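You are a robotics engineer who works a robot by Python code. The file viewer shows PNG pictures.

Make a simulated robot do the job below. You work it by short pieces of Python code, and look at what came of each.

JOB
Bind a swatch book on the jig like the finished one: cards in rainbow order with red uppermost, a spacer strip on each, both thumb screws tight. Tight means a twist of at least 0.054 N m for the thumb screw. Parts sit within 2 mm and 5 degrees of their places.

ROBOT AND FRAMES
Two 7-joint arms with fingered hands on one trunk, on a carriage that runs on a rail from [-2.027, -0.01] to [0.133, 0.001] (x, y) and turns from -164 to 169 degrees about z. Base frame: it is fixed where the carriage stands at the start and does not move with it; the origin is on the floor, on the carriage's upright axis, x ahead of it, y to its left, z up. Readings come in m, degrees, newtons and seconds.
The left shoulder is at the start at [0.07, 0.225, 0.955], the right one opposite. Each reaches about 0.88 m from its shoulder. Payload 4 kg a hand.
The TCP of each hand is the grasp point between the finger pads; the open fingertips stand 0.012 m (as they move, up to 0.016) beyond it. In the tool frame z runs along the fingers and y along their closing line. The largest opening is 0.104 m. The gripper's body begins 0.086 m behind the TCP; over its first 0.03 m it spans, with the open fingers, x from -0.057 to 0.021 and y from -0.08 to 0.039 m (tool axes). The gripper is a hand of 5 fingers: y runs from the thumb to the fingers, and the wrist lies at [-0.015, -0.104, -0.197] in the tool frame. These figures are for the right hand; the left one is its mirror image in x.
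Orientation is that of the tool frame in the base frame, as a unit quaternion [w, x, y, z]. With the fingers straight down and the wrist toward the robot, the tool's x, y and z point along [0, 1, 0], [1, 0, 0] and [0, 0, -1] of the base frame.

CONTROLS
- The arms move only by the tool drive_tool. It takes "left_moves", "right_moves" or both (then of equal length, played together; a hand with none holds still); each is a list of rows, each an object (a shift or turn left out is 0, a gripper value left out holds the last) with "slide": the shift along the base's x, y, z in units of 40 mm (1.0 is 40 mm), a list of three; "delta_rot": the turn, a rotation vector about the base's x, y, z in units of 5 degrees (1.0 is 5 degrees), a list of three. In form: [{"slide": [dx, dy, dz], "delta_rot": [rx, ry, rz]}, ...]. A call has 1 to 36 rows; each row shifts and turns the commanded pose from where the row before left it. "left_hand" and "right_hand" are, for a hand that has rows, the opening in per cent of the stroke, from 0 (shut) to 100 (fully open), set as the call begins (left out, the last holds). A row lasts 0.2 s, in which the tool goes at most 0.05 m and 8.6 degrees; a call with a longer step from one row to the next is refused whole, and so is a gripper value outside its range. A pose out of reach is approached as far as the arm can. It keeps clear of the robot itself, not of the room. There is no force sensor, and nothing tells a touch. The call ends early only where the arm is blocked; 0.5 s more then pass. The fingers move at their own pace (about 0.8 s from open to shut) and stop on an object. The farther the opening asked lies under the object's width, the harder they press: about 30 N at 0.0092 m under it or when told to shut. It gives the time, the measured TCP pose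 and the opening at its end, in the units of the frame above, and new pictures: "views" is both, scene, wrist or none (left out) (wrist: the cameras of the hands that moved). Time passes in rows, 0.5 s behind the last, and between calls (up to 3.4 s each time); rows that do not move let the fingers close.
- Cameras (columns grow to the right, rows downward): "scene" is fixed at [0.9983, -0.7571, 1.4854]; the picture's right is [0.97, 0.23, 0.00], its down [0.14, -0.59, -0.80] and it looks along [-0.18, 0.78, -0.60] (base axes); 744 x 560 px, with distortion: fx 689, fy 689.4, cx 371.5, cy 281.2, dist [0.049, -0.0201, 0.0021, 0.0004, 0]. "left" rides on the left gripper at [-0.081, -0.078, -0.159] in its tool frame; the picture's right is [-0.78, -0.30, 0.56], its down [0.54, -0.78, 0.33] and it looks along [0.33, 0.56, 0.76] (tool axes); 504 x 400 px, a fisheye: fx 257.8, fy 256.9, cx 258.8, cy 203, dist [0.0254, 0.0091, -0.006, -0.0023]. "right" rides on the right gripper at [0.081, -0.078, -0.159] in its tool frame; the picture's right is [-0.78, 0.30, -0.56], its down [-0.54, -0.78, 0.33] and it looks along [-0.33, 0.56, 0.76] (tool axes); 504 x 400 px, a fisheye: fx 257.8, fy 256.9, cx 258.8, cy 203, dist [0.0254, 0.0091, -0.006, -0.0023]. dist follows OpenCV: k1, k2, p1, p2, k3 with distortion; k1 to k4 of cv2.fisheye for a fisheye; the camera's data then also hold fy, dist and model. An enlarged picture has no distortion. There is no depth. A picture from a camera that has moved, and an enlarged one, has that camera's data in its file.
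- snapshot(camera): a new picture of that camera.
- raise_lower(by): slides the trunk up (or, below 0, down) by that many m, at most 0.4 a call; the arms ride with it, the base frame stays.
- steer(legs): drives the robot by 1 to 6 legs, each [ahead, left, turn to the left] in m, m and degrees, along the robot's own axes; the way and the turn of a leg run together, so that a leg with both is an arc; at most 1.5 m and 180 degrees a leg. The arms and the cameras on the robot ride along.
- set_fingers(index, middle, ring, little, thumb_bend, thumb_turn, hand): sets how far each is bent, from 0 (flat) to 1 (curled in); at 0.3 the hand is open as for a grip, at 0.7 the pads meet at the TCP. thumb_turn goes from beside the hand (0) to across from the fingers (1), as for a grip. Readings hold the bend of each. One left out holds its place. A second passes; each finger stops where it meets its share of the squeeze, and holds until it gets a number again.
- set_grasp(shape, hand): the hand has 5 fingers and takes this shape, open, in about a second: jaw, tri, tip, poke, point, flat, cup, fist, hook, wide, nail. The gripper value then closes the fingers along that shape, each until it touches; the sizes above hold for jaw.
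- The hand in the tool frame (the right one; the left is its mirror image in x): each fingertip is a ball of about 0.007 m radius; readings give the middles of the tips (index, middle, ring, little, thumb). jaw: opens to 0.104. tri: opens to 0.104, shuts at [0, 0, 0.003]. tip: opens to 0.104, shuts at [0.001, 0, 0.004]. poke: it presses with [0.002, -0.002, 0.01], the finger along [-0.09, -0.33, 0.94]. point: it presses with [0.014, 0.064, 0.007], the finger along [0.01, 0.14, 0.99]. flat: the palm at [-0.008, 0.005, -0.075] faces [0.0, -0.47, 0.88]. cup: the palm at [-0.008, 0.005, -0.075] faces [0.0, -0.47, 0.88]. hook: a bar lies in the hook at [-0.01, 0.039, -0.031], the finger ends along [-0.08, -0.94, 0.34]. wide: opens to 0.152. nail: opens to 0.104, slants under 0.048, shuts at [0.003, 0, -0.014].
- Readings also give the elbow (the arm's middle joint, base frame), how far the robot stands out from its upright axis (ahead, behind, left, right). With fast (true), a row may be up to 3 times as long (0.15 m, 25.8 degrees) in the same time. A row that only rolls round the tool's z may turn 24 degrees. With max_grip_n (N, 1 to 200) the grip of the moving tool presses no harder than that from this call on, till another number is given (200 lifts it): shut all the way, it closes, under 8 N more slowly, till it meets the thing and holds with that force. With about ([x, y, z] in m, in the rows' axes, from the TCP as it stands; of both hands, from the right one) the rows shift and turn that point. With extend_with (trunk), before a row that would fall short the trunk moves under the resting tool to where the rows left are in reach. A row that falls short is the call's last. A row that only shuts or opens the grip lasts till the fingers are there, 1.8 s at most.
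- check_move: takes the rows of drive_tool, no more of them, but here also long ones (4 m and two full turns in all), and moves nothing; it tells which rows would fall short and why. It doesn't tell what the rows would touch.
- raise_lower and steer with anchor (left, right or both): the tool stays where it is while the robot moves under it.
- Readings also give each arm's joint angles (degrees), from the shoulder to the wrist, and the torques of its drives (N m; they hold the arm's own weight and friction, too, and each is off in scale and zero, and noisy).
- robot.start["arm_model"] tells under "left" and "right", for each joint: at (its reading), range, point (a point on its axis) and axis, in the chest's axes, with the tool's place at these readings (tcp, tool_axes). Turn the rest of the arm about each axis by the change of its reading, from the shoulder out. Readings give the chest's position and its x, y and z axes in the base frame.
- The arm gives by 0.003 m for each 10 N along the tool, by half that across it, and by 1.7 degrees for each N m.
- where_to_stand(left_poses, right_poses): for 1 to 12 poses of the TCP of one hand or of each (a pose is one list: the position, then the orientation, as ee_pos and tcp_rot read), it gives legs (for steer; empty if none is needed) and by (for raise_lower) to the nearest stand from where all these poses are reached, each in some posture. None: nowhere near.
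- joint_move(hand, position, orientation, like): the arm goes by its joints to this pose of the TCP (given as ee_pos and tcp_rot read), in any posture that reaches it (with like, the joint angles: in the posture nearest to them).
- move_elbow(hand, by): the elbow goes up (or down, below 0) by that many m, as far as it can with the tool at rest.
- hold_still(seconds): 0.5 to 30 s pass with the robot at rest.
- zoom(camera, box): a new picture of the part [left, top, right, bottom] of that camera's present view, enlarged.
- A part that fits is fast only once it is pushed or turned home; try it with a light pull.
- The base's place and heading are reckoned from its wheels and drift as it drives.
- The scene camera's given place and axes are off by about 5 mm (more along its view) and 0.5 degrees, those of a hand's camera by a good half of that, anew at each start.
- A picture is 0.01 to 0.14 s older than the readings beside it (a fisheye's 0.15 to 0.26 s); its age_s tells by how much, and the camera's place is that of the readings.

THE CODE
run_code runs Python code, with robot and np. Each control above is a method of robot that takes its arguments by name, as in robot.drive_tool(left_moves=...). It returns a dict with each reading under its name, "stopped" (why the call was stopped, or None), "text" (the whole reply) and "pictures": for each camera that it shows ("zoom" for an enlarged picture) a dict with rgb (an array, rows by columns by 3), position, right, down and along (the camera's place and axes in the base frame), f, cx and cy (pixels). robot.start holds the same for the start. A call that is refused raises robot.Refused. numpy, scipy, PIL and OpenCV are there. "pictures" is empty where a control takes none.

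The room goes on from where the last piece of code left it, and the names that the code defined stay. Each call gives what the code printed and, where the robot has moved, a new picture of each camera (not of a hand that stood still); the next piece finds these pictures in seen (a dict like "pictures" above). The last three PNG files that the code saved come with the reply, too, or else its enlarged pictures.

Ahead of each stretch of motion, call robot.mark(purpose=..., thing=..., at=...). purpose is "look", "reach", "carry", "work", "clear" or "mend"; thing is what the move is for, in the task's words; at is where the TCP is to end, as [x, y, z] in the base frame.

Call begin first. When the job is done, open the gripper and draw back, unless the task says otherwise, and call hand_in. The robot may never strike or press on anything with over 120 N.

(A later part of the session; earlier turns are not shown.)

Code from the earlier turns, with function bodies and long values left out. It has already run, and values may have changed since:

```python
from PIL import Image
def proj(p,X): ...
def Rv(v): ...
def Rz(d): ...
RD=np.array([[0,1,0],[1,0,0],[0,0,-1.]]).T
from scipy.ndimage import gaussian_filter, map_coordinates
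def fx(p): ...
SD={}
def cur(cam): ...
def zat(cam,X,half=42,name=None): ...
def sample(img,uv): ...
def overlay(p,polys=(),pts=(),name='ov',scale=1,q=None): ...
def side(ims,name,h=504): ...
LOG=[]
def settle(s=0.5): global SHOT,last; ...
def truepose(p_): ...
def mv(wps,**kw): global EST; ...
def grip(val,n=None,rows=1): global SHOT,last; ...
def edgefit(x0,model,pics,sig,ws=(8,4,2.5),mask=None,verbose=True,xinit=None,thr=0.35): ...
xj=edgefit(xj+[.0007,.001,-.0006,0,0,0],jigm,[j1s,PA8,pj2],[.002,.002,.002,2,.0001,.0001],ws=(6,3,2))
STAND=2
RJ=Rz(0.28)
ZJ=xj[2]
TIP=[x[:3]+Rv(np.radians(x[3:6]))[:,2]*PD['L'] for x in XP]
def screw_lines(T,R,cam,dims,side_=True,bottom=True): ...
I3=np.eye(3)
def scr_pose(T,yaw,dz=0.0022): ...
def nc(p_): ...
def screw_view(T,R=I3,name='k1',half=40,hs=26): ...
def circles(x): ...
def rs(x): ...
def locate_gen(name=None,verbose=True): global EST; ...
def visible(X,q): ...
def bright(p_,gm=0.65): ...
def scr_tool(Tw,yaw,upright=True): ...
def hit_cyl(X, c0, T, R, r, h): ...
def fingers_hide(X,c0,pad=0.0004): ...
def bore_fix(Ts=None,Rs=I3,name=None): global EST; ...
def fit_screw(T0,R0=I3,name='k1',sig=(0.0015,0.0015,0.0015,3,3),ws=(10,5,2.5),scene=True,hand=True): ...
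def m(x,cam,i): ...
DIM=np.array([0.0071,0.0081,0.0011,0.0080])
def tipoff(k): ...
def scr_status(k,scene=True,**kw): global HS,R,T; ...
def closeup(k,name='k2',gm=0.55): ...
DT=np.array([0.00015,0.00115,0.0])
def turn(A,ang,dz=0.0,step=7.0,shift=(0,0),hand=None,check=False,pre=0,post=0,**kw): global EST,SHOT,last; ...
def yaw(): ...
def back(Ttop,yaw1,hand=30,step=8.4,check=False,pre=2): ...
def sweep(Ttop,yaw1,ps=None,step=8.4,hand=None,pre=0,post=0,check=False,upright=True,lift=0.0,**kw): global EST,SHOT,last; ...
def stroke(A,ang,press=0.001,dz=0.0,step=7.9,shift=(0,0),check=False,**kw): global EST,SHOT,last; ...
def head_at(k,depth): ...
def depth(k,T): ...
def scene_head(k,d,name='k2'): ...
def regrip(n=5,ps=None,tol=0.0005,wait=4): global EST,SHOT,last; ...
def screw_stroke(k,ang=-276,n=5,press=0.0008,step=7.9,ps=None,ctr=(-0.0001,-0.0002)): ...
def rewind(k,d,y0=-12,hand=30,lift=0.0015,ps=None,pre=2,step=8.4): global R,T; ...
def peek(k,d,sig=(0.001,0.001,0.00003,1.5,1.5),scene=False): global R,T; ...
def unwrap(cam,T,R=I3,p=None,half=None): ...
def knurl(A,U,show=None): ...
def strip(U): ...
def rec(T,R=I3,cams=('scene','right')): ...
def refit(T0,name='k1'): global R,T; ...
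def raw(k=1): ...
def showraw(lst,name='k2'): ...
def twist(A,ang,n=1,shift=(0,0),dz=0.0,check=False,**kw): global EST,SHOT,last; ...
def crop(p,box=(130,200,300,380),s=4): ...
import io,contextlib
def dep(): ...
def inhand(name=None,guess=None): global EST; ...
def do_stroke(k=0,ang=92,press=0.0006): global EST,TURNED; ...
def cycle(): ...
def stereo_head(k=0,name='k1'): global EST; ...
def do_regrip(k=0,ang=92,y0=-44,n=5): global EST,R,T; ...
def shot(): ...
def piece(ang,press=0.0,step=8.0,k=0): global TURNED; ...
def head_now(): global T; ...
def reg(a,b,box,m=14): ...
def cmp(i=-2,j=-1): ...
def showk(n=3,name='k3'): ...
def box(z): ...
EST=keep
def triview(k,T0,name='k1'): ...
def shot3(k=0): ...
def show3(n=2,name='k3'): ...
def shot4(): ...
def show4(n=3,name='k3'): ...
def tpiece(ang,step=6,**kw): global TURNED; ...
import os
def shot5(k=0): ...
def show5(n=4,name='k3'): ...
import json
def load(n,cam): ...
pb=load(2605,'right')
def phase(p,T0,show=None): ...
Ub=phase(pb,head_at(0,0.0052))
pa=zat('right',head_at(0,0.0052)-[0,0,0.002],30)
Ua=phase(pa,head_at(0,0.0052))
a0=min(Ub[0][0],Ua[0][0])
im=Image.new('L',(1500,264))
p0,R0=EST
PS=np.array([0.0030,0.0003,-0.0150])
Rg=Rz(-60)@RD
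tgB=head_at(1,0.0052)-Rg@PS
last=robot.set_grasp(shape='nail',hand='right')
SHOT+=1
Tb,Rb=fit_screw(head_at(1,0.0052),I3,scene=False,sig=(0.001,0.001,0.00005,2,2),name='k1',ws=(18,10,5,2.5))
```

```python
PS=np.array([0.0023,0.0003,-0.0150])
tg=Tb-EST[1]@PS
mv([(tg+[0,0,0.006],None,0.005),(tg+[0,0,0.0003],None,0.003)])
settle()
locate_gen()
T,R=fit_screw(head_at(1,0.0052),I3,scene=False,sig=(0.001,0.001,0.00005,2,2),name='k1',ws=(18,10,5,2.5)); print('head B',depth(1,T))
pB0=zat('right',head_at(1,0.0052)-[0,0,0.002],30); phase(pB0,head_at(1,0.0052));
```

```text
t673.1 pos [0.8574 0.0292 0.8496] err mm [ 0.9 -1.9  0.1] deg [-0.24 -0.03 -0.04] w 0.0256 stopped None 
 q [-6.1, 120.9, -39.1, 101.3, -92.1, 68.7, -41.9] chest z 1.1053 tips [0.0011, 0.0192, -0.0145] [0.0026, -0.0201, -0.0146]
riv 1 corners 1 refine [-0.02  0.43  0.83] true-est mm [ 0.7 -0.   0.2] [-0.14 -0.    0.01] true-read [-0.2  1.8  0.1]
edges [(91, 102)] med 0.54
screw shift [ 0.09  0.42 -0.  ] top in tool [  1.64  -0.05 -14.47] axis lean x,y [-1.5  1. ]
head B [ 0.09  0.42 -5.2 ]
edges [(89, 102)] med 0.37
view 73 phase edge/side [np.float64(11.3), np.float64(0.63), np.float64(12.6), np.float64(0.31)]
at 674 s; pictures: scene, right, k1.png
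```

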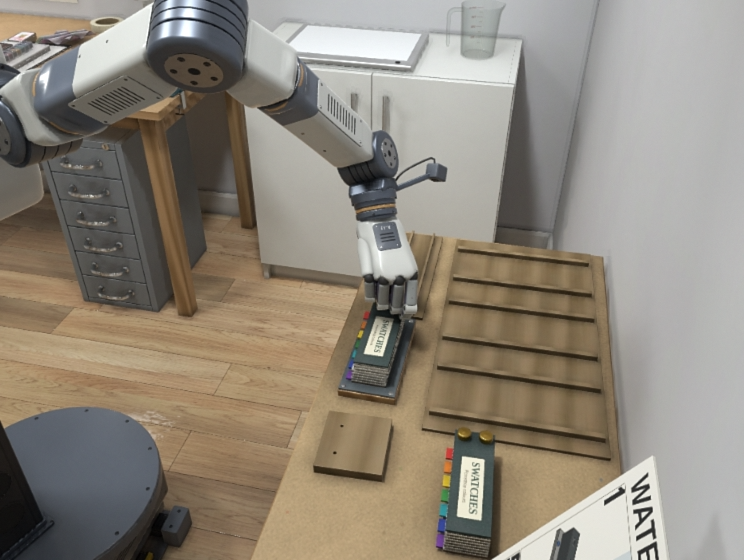

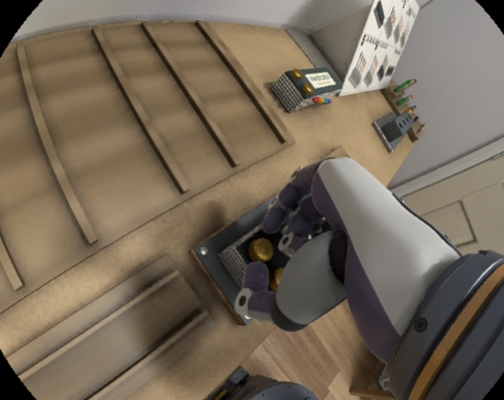

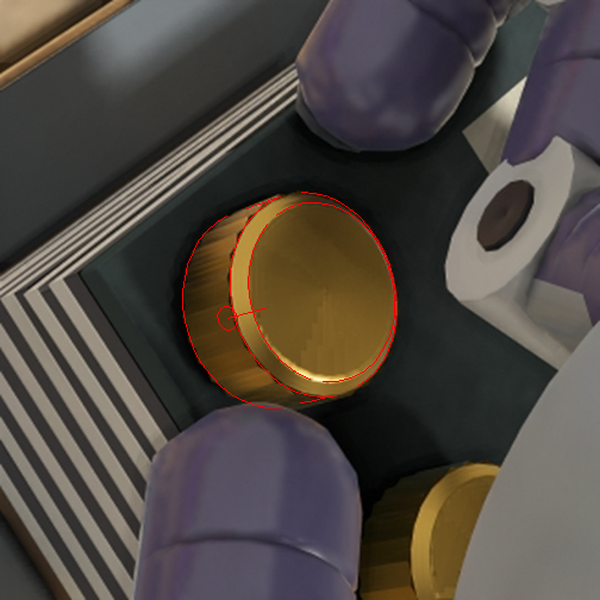

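```python
robot.mark(purpose="work",thing="thumb screw",at=(T-Rz(-95)@RD@(PS-DT)).round(4).tolist())
regrip(5,ps=np.array([0.0021,0.0002,-0.0149]),tol=0.0002)
RW=[]; shot()
h,ne=inhand(None,np.array([0.0025,0.0003,-0.015])); print(h*1e3,ne,last['right_width'])
if 0.009<last['right_width']<0.015 and 0.0008<h[0]<0.0040:
    grip(0,20); settle(); shot(); cmp()
    h,ne=inhand(None,h); print(h*1e3,ne,last['right_width'])
showk(2)
```

```text
regrip shift [-0.52 -0.01 -0.43]
t675.6 pos [0.8559 0.0294 0.8498] err mm [-0.8 -1.7  0.5] deg [ 0.04 -0.11 -0.05] w 0.011 stopped None 
 q [-6.0, 121.0, -39.1, 101.6, -92.1, 68.7, -41.7] chest z 1.1053 tips [0.0031, 0.0117, -0.0137] [0.0032, -0.0147, -0.0151]
[  3.2291   0.0037 -14.7699] 58 0.011
t676.3 pos [0.8557 0.0289 0.8498] err mm [-1.  -2.2  0.5] deg [-0.1  -0.03 -0.05] w 0.0105 stopped None 
 q [-6.0, 121.0, -39.1, 101.6, -92.1, 68.8, -41.7] chest z 1.1053 tips [0.004, 0.0118, -0.0136] [0.0023, -0.0138, -0.0153]
  px {'thumb': [2.5, -2.6], 'index': [-2.1, 3.9], 'ring': [-2.6, 2.1], 'rim': [-2.1, 2.6]}
[  3.3874  -0.2371 -14.6571] 60 0.01
at 677 s; pictures: scene, right, k3.png
```

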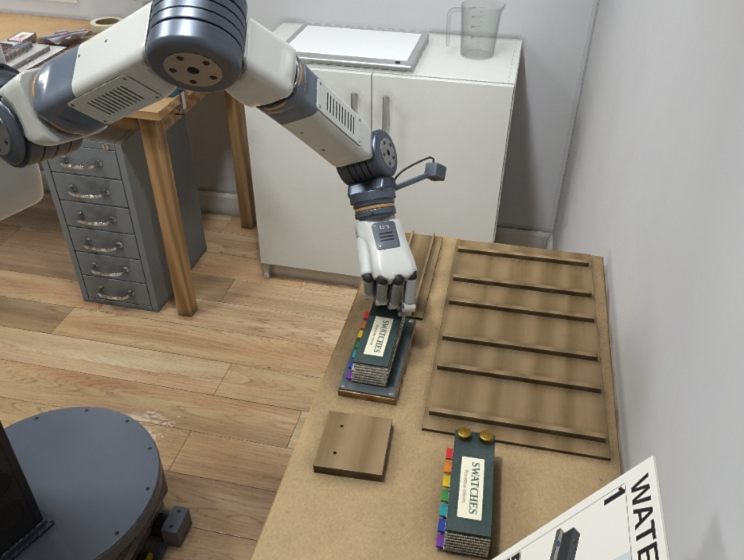

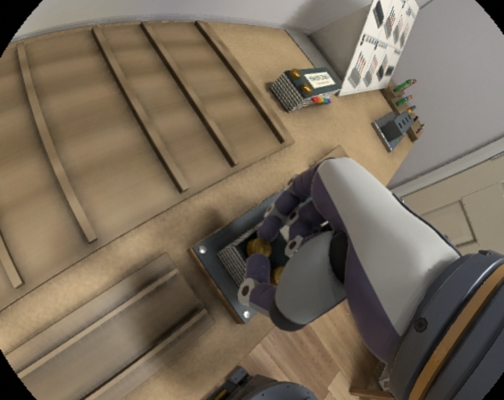

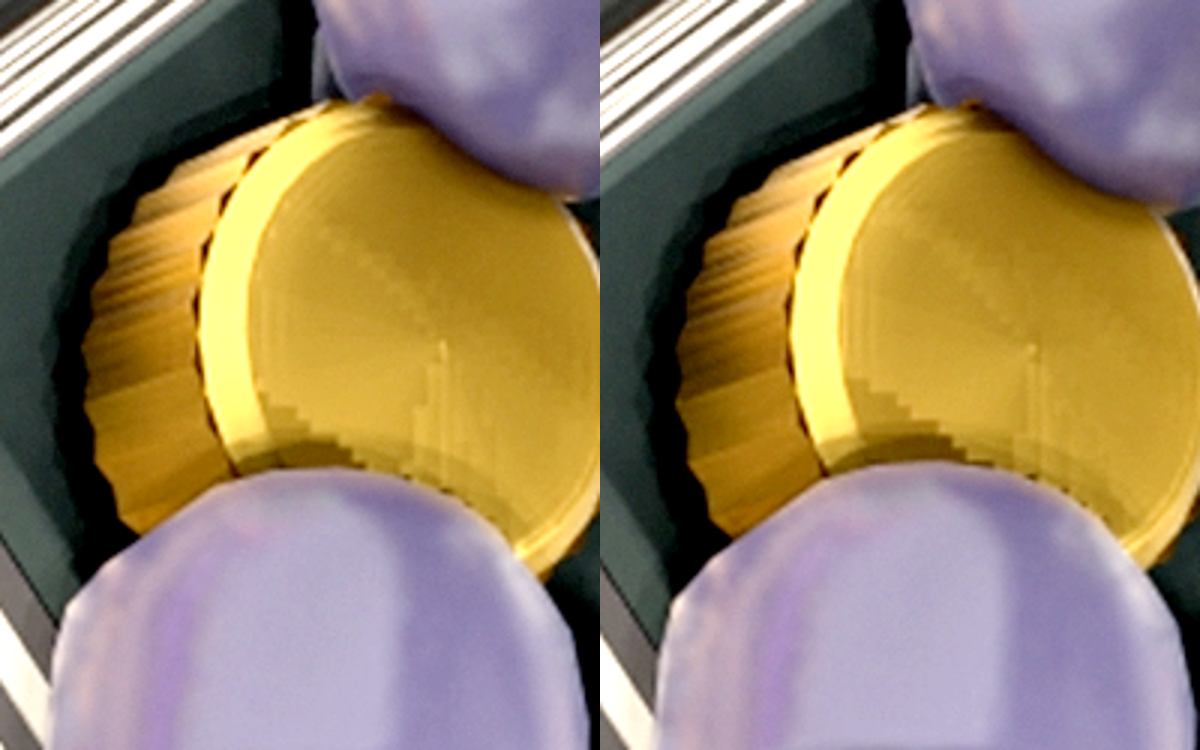

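```python
from scipy.ndimage import gaussian_filter1d
def kref():
    global KUV,KA,KREF
    p=RW[-1][1]; KREF=p; P_=cur('right'); SD.setdefault(P_['shot'],np.zeros(6)); pt,Rt=truepose(P_); T_=pt+Rt@h; q=fx(p)
    d=q['position']-T_; a0=np.degrees(np.arctan2(d[1],d[0])); KA=np.arange(a0-62,a0+22,0.25); zs=np.linspace(0.0072,0.0086,8)
    X=T_+np.stack([DIM[1]*np.cos(np.radians(KA))+0*zs[:,None],DIM[1]*np.sin(np.radians(KA))+0*zs[:,None],-zs[:,None]+0*KA],-1).reshape(-1,3); KUV=proj(q,X)
def kph(p):
    sh=reg(KREF,p,(178,195,232,292),m=24); g=gaussian_filter(np.log(p['rgb'][...,0].astype(float)+8),0.7)
    s=sample(g,KUV+sh).reshape(8,-1).mean(0); hp=s-gaussian_filter1d(s,26); hp=hp/np.sqrt(gaussian_filter1d(hp**2,50)+1e-5)
    w=np.hanning(len(KA)); F=(hp*w*np.exp(-1j*28*np.radians(KA))).sum()/w.sum(); return round((-np.degrees(np.angle(F))/28)%(360/28),1),round(abs(F),2),sh.round(1).tolist()
kref(); print(kph(RW[-1][1]))
def step(ang,press=0.0,**kw):
    global T
    head_now()
    sh=np.clip(TIP[KK][:2]+[0,-0.0001]-T[:2],-0.0004,0.0004)*0
    with contextlib.redirect_stdout(io.StringIO()) as f: stroke(T,-ang,press=press,step=6,shift=sh,**kw)
    settle(); shot(); print('t',last['clock'],'yaw',round(yaw(),1),'w',last['right_width'],'lag phase',kph(RW[-1][1]),'tq',last['right_joint torques'][4:]); cmp()
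KK=1
step(6,press=0.0004); step(6); showk(3)
```

```text
(np.float64(7.3), np.float64(0.57), [0.0, 0.0])
t 678.4 yaw -66.0 w 0.0097 lag phase (np.float64(6.2), np.float64(0.51), [-2.2, 1.1]) tq [-0.13, 0.55, 0.12]
  px {'thumb': [-1.9, -0.8], 'index': [-0.2, 1.0], 'ring': [-2.2, 1.0], 'rim': [-1.8, -0.1]}
t 679.6 yaw -72.0 w 0.0096 lag phase (np.float64(8.5), np.float64(0.53), [-6.7, -1.0]) tq [-0.21, 0.62, 0.2]
  px {'thumb': [-1.5, -1.0], 'index': [-8.9, -4.2], 'ring': [-4.2, -2.9], 'rim': [-4.7, -3.9]}
at 680 s; pictures: scene, right, k3.png
```

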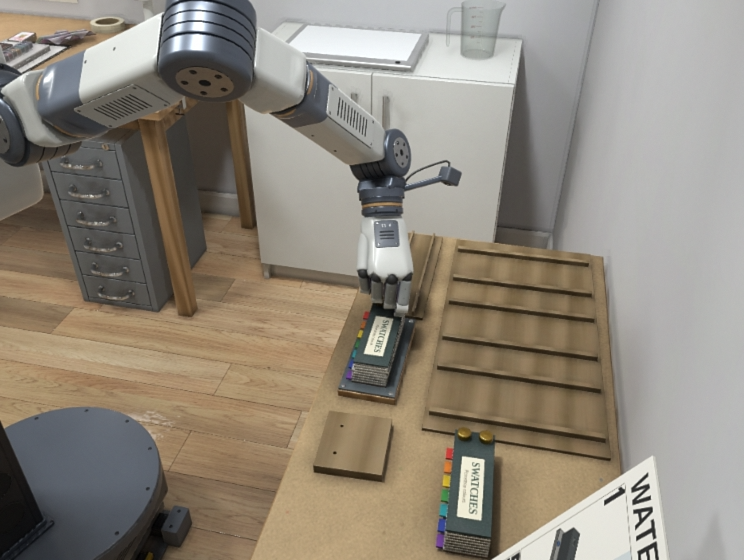

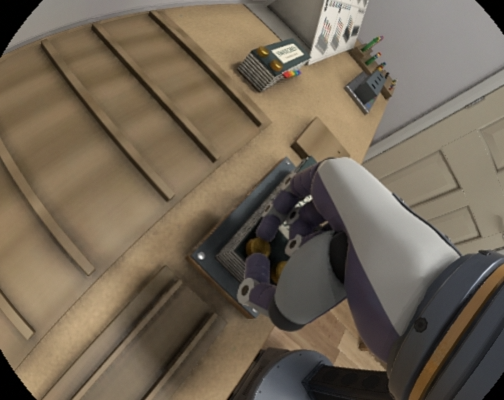

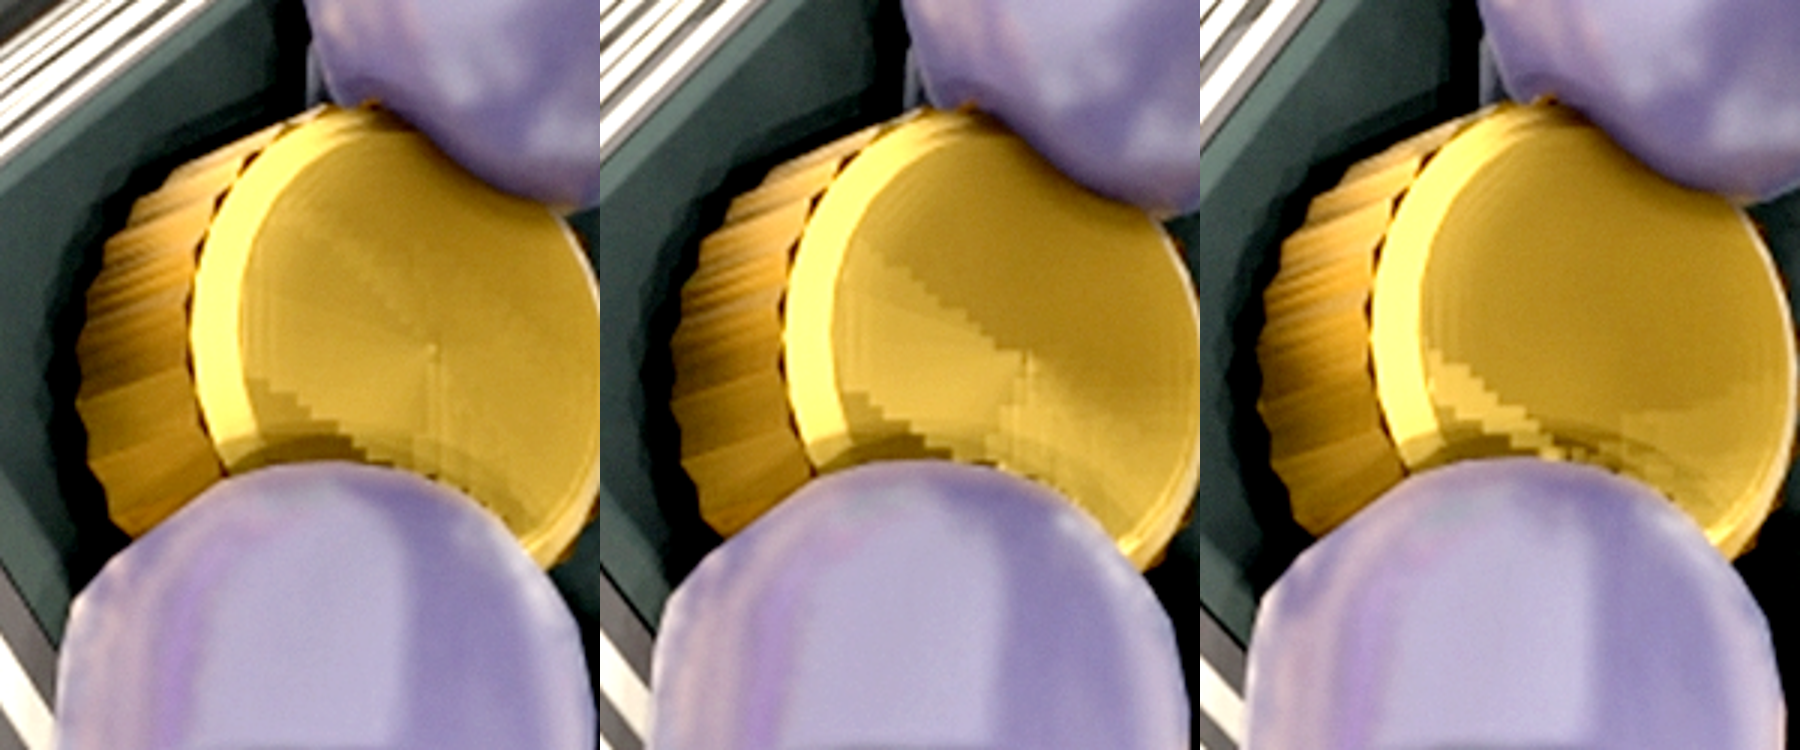

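```python
step(6); step(6); showk(3)
```

```text
t 682.1 yaw -78.0 w 0.0096 lag phase (np.float64(12.7), np.float64(0.61), [-0.6, 0.2]) tq [0.03, 0.58, 0.17]
  px {'thumb': [9.6, 4.8], 'index': [-1.0, -1.6], 'ring': [6.1, 1.4], 'rim': [4.0, 1.4]}
t 683.2 yaw -84.0 w 0.0095 lag phase (np.float64(3.0), np.float64(0.66), [3.2, 1.0]) tq [0.23, 0.58, 0.16]
  px {'thumb': [6.2, 2.6], 'index': [-0.8, -0.1], 'ring': [3.8, 1.3], 'rim': [2.8, 1.5]}
at 683 s; pictures: scene, right, k3.png
```

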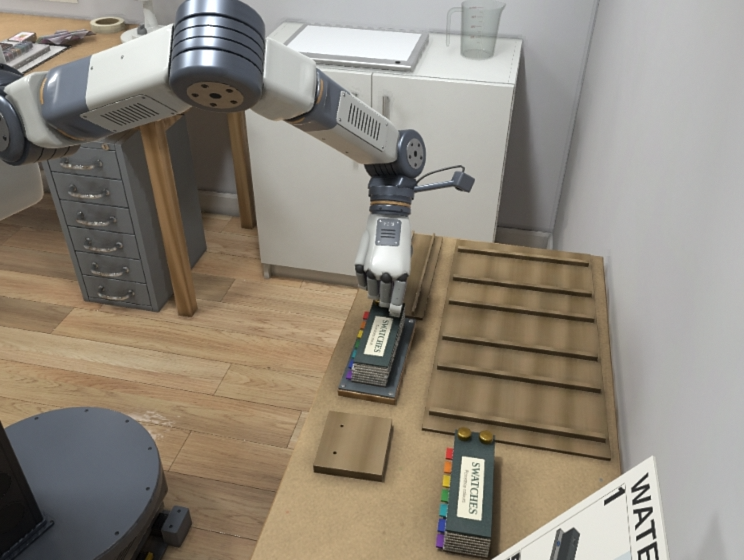

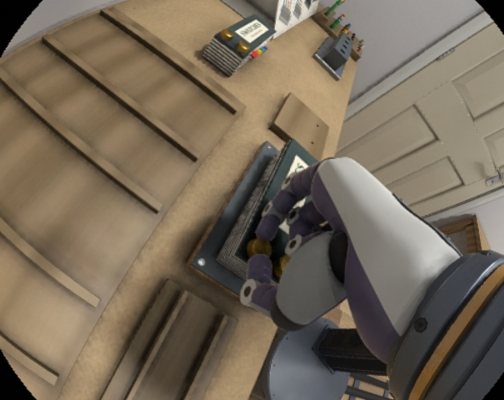

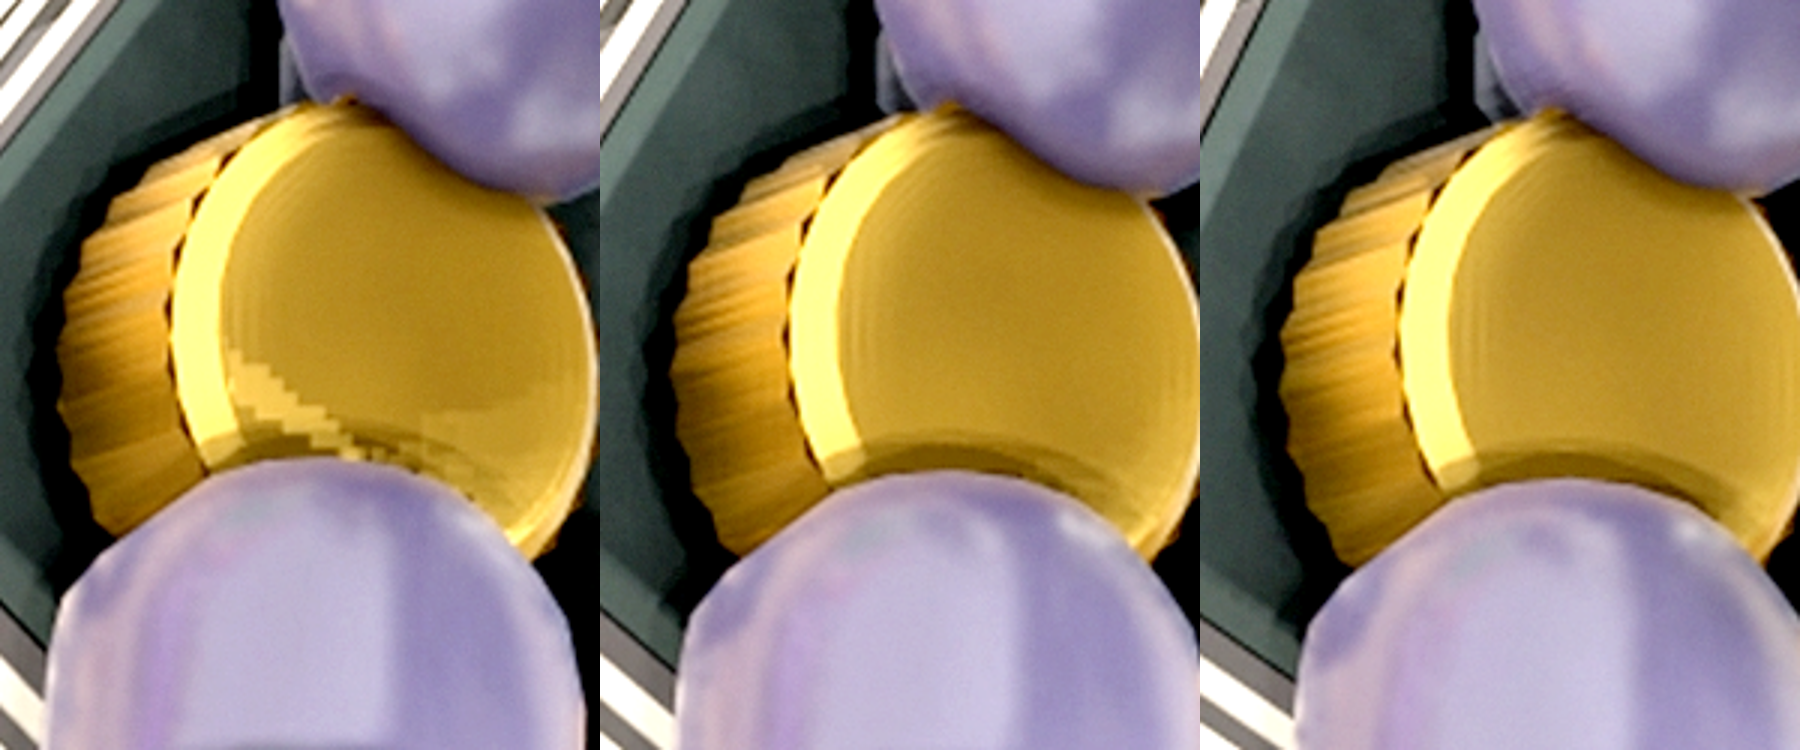

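```python
step(6); step(6); showk(3)
```

```text
t 684.4 yaw -90.0 w 0.0095 lag phase (np.float64(3.4), np.float64(0.67), [0.4, 1.2]) tq [0.13, 0.67, 0.18]
  px {'thumb': [-3.4, -0.9], 'index': [-0.2, 0.3], 'ring': [-2.8, 0.1], 'rim': [-3.2, 0.7]}
t 686.0 yaw -96.0 w 0.0095 lag phase (np.float64(3.2), np.float64(0.66), [-4.4, -1.4]) tq [0.02, 0.64, 0.19]
  px {'thumb': [-6.4, -2.9], 'index': [0.0, -0.1], 'ring': [-4.8, -1.9], 'rim': [-3.1, -1.6]}
at 686 s; pictures: scene, right, k3.png
```

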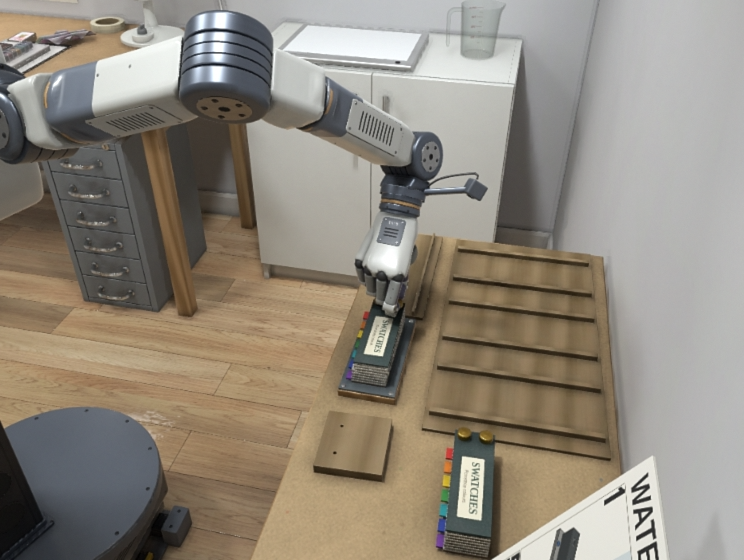

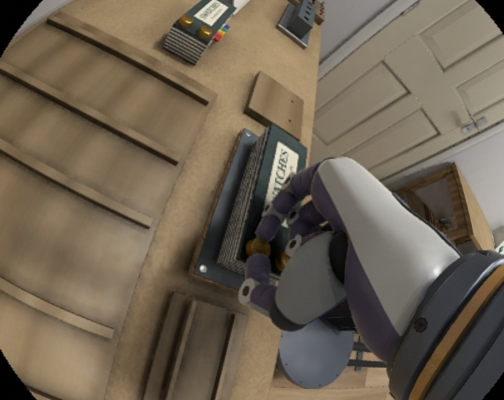

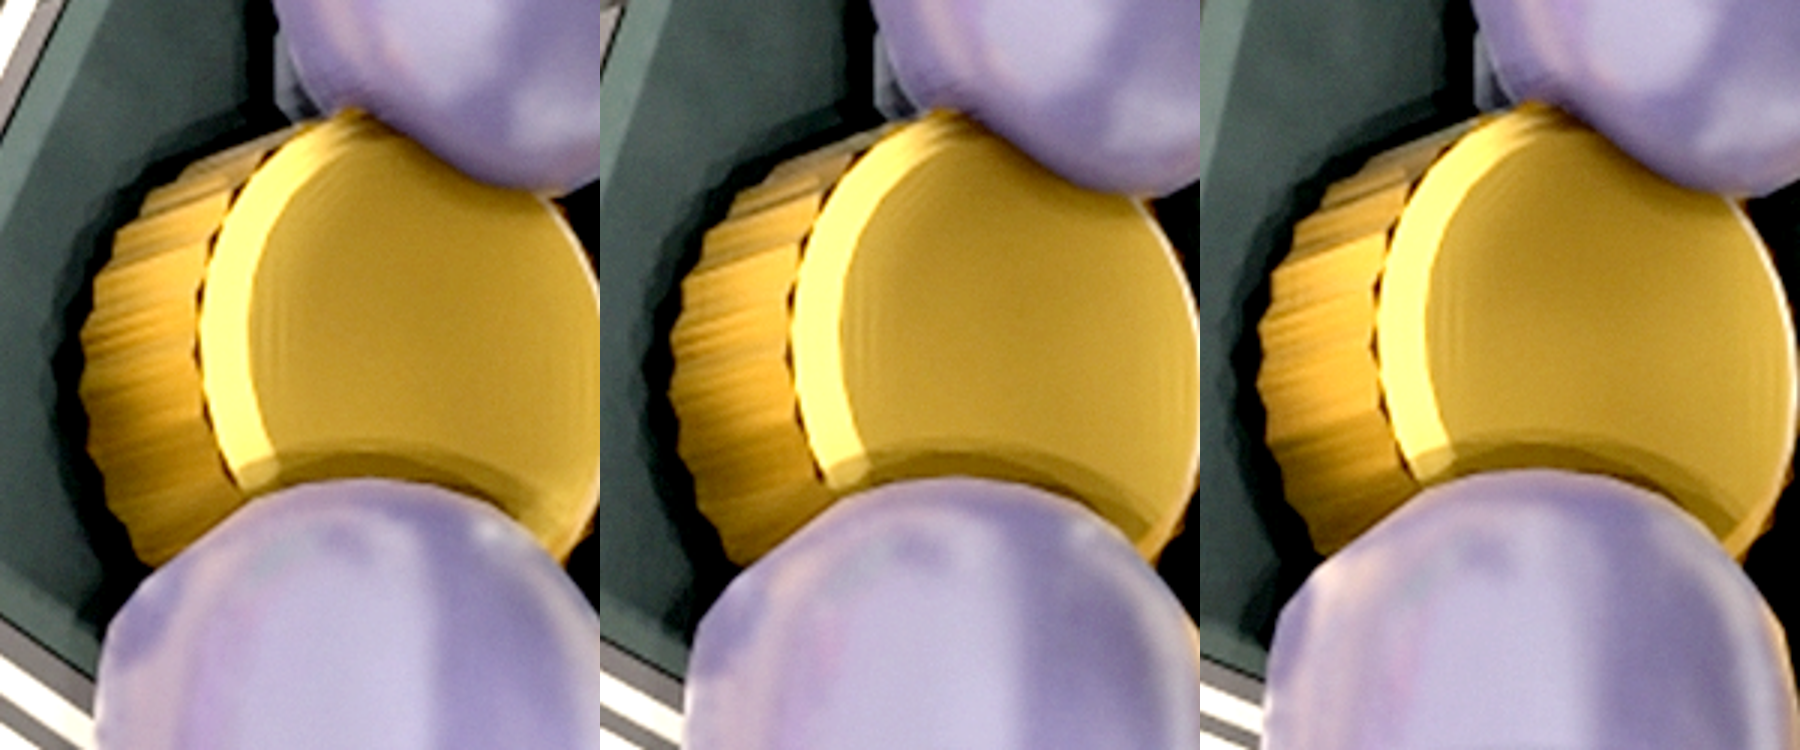

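```python
keep=EST; locate_gen(); 
a=zat('right',np.r_[xj[:2],ZJ]+[0.018,0.008,0.014],40); b=zat('scene',np.r_[xj[:2],ZJ]+[0.012,-0.005,0.024],24)
L=[box(0),box(0.003),box(0.0364),box(0.0394)]
pa=dict(a); pa['rgb']=np.array(bright(a,0.6)); pb=dict(b); pb['rgb']=np.array(bright(b,0.6))
side([overlay(pa,L,name=None),overlay(pb,L,name=None)],'k1',h=800)
Tb,Rb=fit_screw(head_at(1,0.0052),I3,scene=False,sig=(0.002,0.002,0.0001,2,2),ws=(24,12,6,3),name=None); print('head B',depth(1,Tb))
Ta,Ra=fit_screw(head_at(0,0.0052),I3,hand=False,sig=(0.002,0.0005,0.001,2,2),ws=(24,12,6,3),name='k2'); print('head A',depth(0,Ta))
EST=keep
for l in LOG[-7:]: print(l[2]['right_ee_pos'],l[2]['right_joint torques'],l[2]['right_fingertips'][0],l[2]['right_fingertips'][4])
```

```text
riv 2 corners 2 refine [0.02 0.28 0.38] true-est mm [-1.2 -0.3  0.9] [-0.11  0.19  0.09] true-read [-0.   0.4 -0.6]
edges [(60, 102)] med 0.47
screw shift [-0.14  1.31  0.  ] top in tool [  3.65  -0.26 -14.18] axis lean x,y [-1.   1.7]
head B [-0.14  1.31 -5.2 ]
edges [(66, 102)] med 1.09
screw shift [-0.03  0.01  0.08] top in tool [-22.     3.86 -14.14] axis lean x,y [ 1.9 -2.7]
head A [-0.03  0.01 -5.12]
[0.8574, 0.0292, 0.8496] [5.38, 19.7, 3.05, -2.11, -0.62, 0.72, 0.27] [0.0011, 0.0192, -0.0145] [0.0026, -0.0201, -0.0146]
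[0.8554, 0.0298, 0.8502] [5.78, 18.96, 3.0, -1.71, -0.26, 0.58, 0.08] [0.0044, 0.0119, -0.0125] [0.0023, -0.0138, -0.0153]
[0.8551, 0.0307, 0.8512] [5.87, 18.94, 2.92, -1.43, -0.16, 0.74, 0.13] [0.003, 0.0119, -0.0134] [0.0022, -0.0142, -0.0146]
[0.8547, 0.0312, 0.8498] [5.75, 19.49, 2.82, -1.18, -0.04, 0.52, 0.2] [0.0035, 0.0118, -0.0132] [0.0027, -0.0139, -0.0147]
[0.8546, 0.0315, 0.8498] [6.07, 17.93, 3.72, -1.29, 0.25, 0.67, 0.28] [0.0035, 0.0118, -0.0132] [0.001, -0.0139, -0.0152]
[0.8547, 0.0323, 0.8506] [6.11, 18.63, 3.44, -1.58, 0.21, 0.76, 0.17] [0.0035, 0.0118, -0.0132] [0.0016, -0.0144, -0.015]
[0.855, 0.0325, 0.8506] [6.32, 19.02, 3.76, -1.66, -0.05, 0.72, 0.28] [0.0035, 0.0118, -0.0132] [0.0016, -0.0144, -0.015]
at 686 s; pictures: k1.png, k2.png
```

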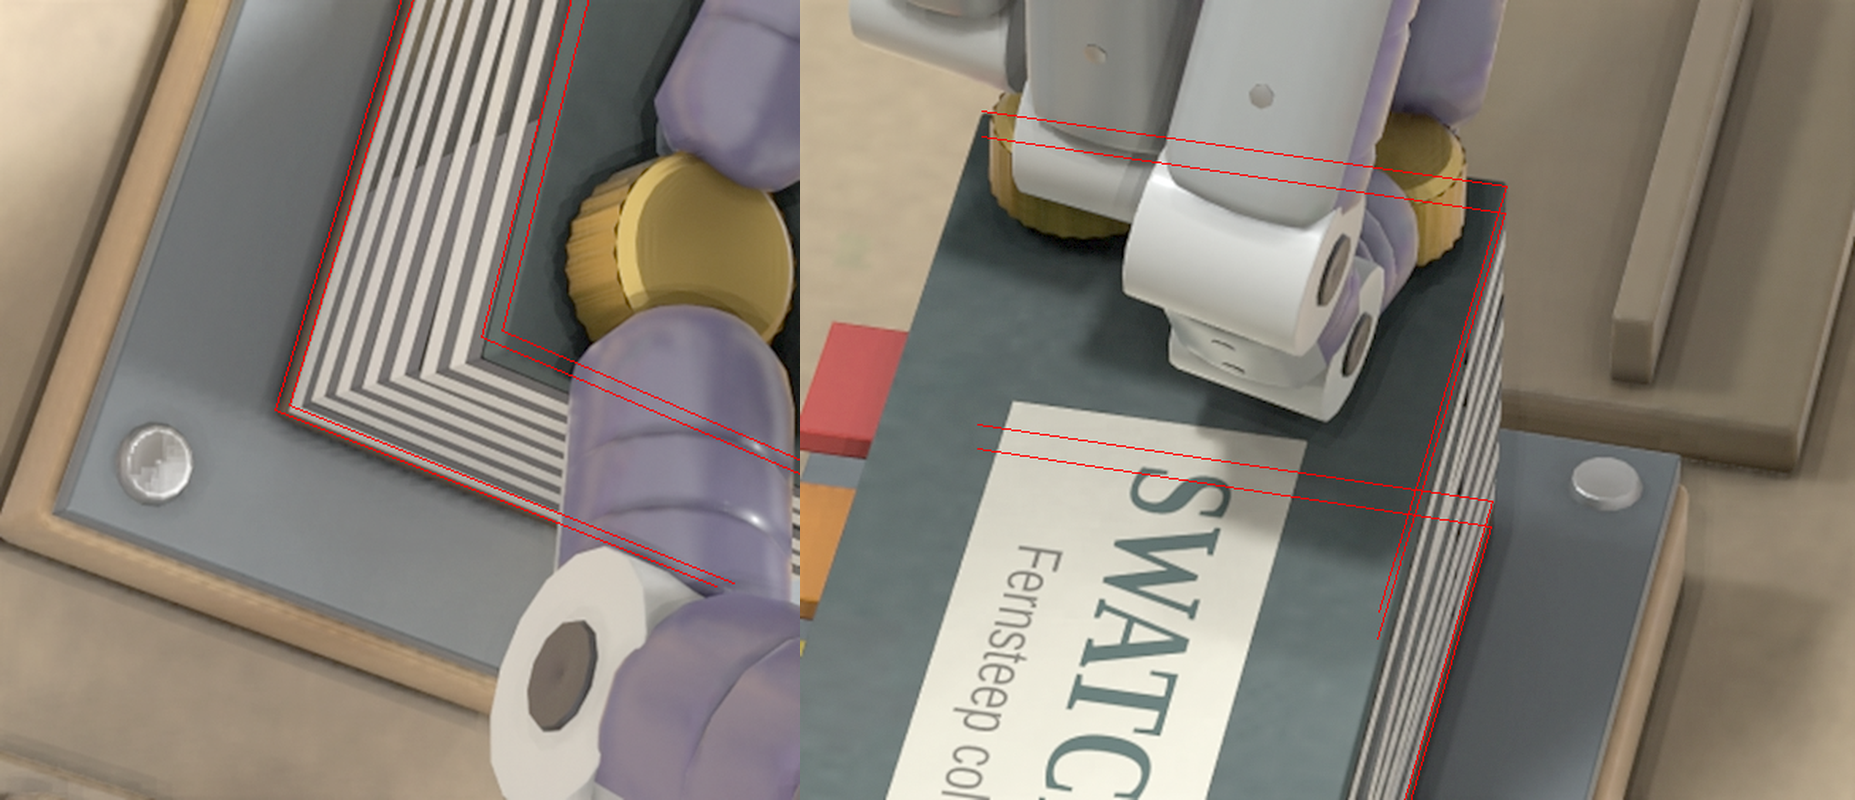

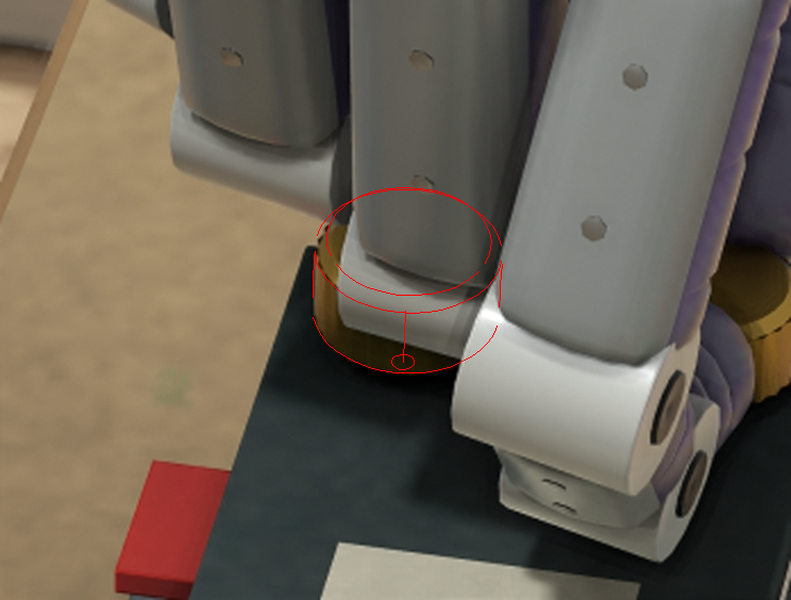

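```python
step(6); step(6); showk(3)
```

```text
t 687.0 yaw -102.0 w 0.0095 lag phase (np.float64(9.1), np.float64(0.66), [-16.3, -4.9]) tq [0.05, 0.51, 0.25]
  px {'thumb': [-6.6, -2.9], 'index': [-0.8, 3.0], 'ring': [-11.9, -4.1], 'rim': [-10.8, -5.2]}
t 688.4 yaw -108.0 w 0.0094 lag phase (np.float64(1.8), np.float64(0.68), [-17.2, -2.5]) tq [-0.08, 0.59, 0.33]
  px {'thumb': [-0.9, 0.1], 'index': [-0.9, 0.4], 'ring': [-1.0, 3.0], 'rim': [0.1, 1.3]}
at 688 s; pictures: scene, right, k3.png
```

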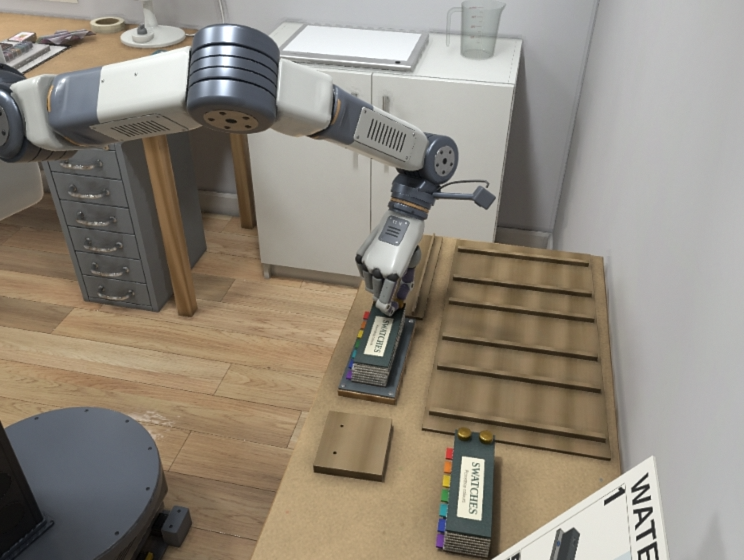

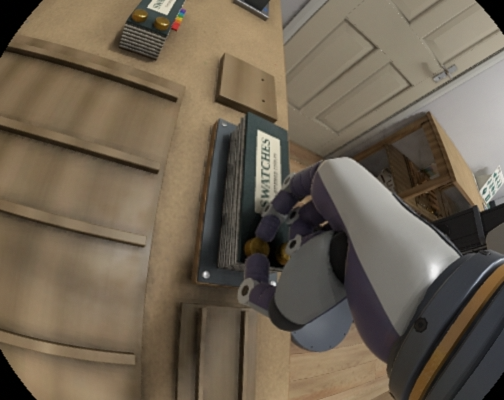

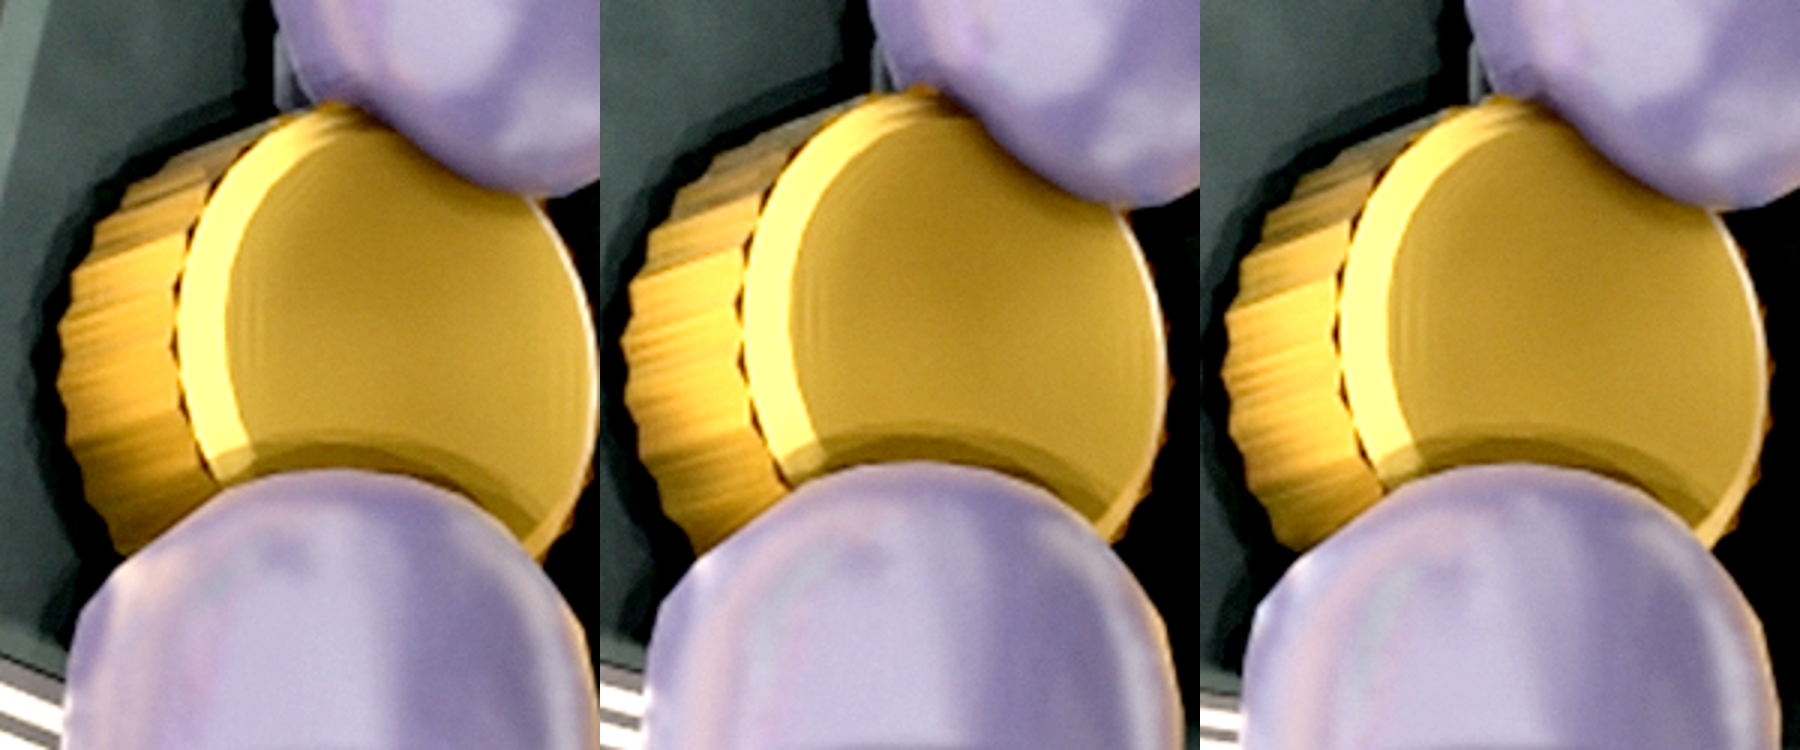

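```python
import inspect
print(last['text'])
p1=zat('scene',np.r_[xj[:2],0.85],26)
p2=zat('scene',np.r_[xj[:2],ZJ]+[0,-0.13,0.018],26)
c=lambda sx,z: xj[:3]+RJ@np.array([sx*0.024,-0.13,z])
im=overlay(p2,[np.array([c(-1,0),c(1,0),c(1,0.0394),c(-1,0.0394),c(-1,0)])],name='k2')
Image.fromarray(p1['rgb']).save('k1.png')
p3=robot.snapshot(camera='right')['pictures']['right']; Image.fromarray(p3['rgb']).resize((1008,800)).save('k3.png')
```

```text
clock: 688.4
left_ee_pos: [0.007, 0.5005, 1.2155]
left_tcp_rot: [0.0, 0.168, 0.986, 0.0]
left_width: 0.1035
left_shape: jaw
left_bend: [0.3, 0.3, 0.3, 0.3, 0.3, 0.97]
left_fingertips: [[-0.0061, 0.0572, 0.0035], [0.0111, 0.059, 0.0036], [0.0281, 0.0597, -0.0003], [0.0427, 0.0578, -0.019], [-0.0002, -0.0597, 0.0019]]
left_joint angles: [1.9, 129.0, 35.3, 111.2, 117.5, -73.6, 40.4]
left_joint torques: [5.36, 5.59, 3.99, -3.9, -0.27, 0.57, 0.02]
left_elbow: [-0.2989, 0.2347, 1.3243]
right_ee_pos: [0.855, 0.0331, 0.8519]
right_tcp_rot: [0.001, 0.988, -0.157, -0.002]
right_width: 0.0094
right_shape: nail
right_bend: [0.74, 1.0, 1.0, 1.0, 0.5, 1.0]
right_fingertips: [[0.0027, 0.011, -0.013], [-0.0085, -0.0021, -0.0578], [-0.0264, -0.0044, -0.0658], [-0.0368, -0.0064, -0.0708], [0.0024, -0.0136, -0.0149]]
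right_joint angles: [-18.9, 111.7, -20.9, 79.3, -70.2, 92.3, -18.9]
right_joint torques: [7.39, 19.82, 3.2, -2.06, -0.08, 0.59, 0.33]
right_elbow: [0.6818, -0.0626, 1.2115]
trunk travel left (down, up): [-0.6, 0.34]
robot x, y, heading: [0.1272, 0.0006, 70.6]
stands out: [0.506, 0.922, 2.278, 0.705]
chest position: [0.1265, 0.0002, 1.1053]
chest axes: [[0.3334, 0.9428, 0.0003], [-0.9428, 0.3334, -0.0004], [-0.0005, -0.0001, 1.0]]
at 688 s; pictures: k2.png, k1.png, k3.png
```

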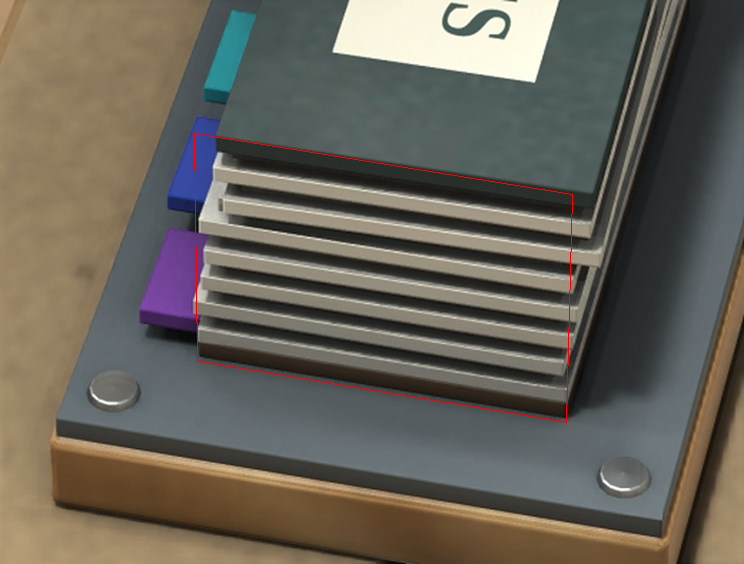

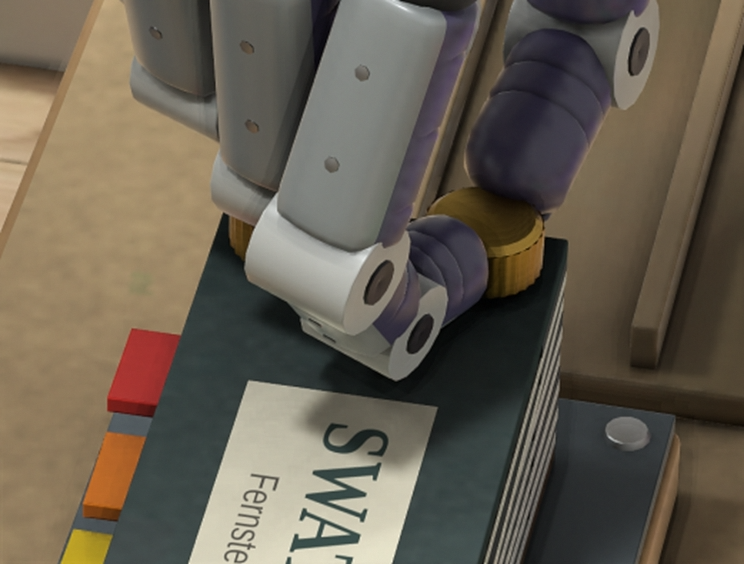

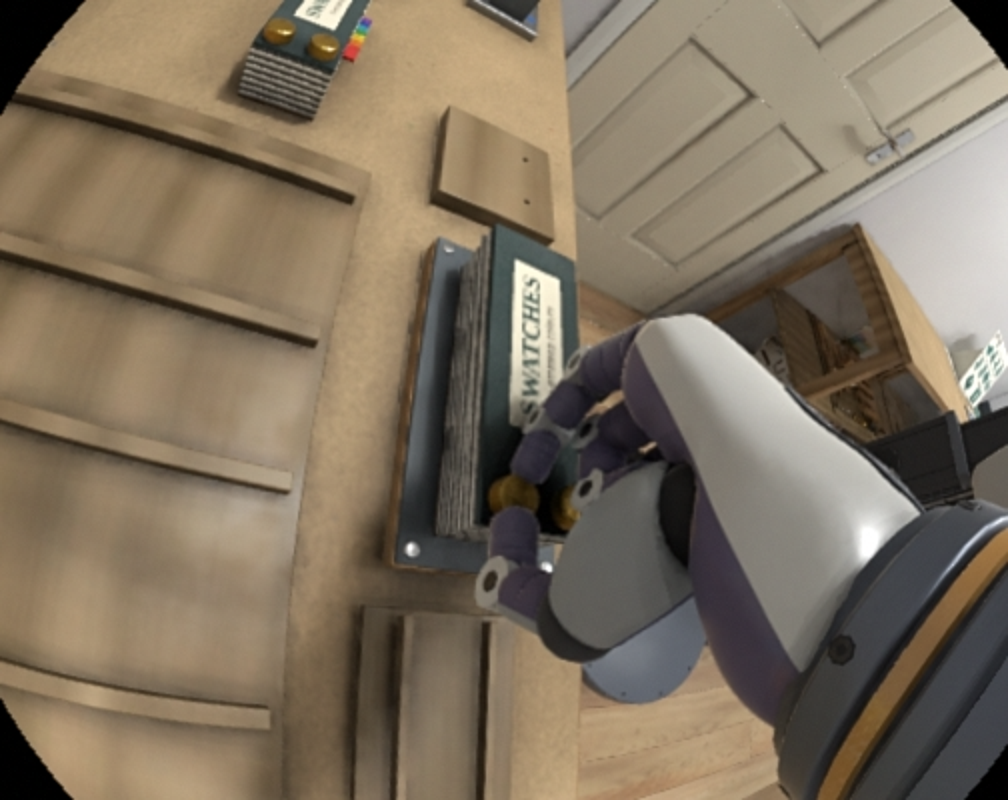

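```python
print(KK,DIM,len(RW))
robot.mark(purpose='work',thing='thumb screw',at=[0.855,0.033,0.852])
step(6,right_hand=0.0,max_grip_n=30)
h,ne=inhand(None,np.array([0.003,0.0005,-0.0152])); print('head in tool',(h*1e3).round(2),ne, last['right_fingertips'][0],last['right_fingertips'][4])
showk(3)
p1=zat('scene',np.r_[xj[:2],0.85],26); Image.fromarray(p1['rgb']).save('k1.png')
```

```text
1 [0.0071 0.0081 0.0011 0.008 ] 10
t 689.6 yaw -114.0 w 0.0092 lag phase (np.float64(2.2), np.float64(0.27), [-11.7, 0.1]) tq [0.09, 0.67, 0.39]
  px {'thumb': [-2.5, -1.4], 'index': [11.3, 6.4], 'ring': [-9.8, -0.6], 'rim': [-8.1, 1.0]}
head in tool [  3.29   1.98 -15.22] 43 [0.0033, 0.0111, -0.013] [0.0031, -0.0141, -0.0141]
at 690 s; pictures: scene, right, k3.png, k1.png
```

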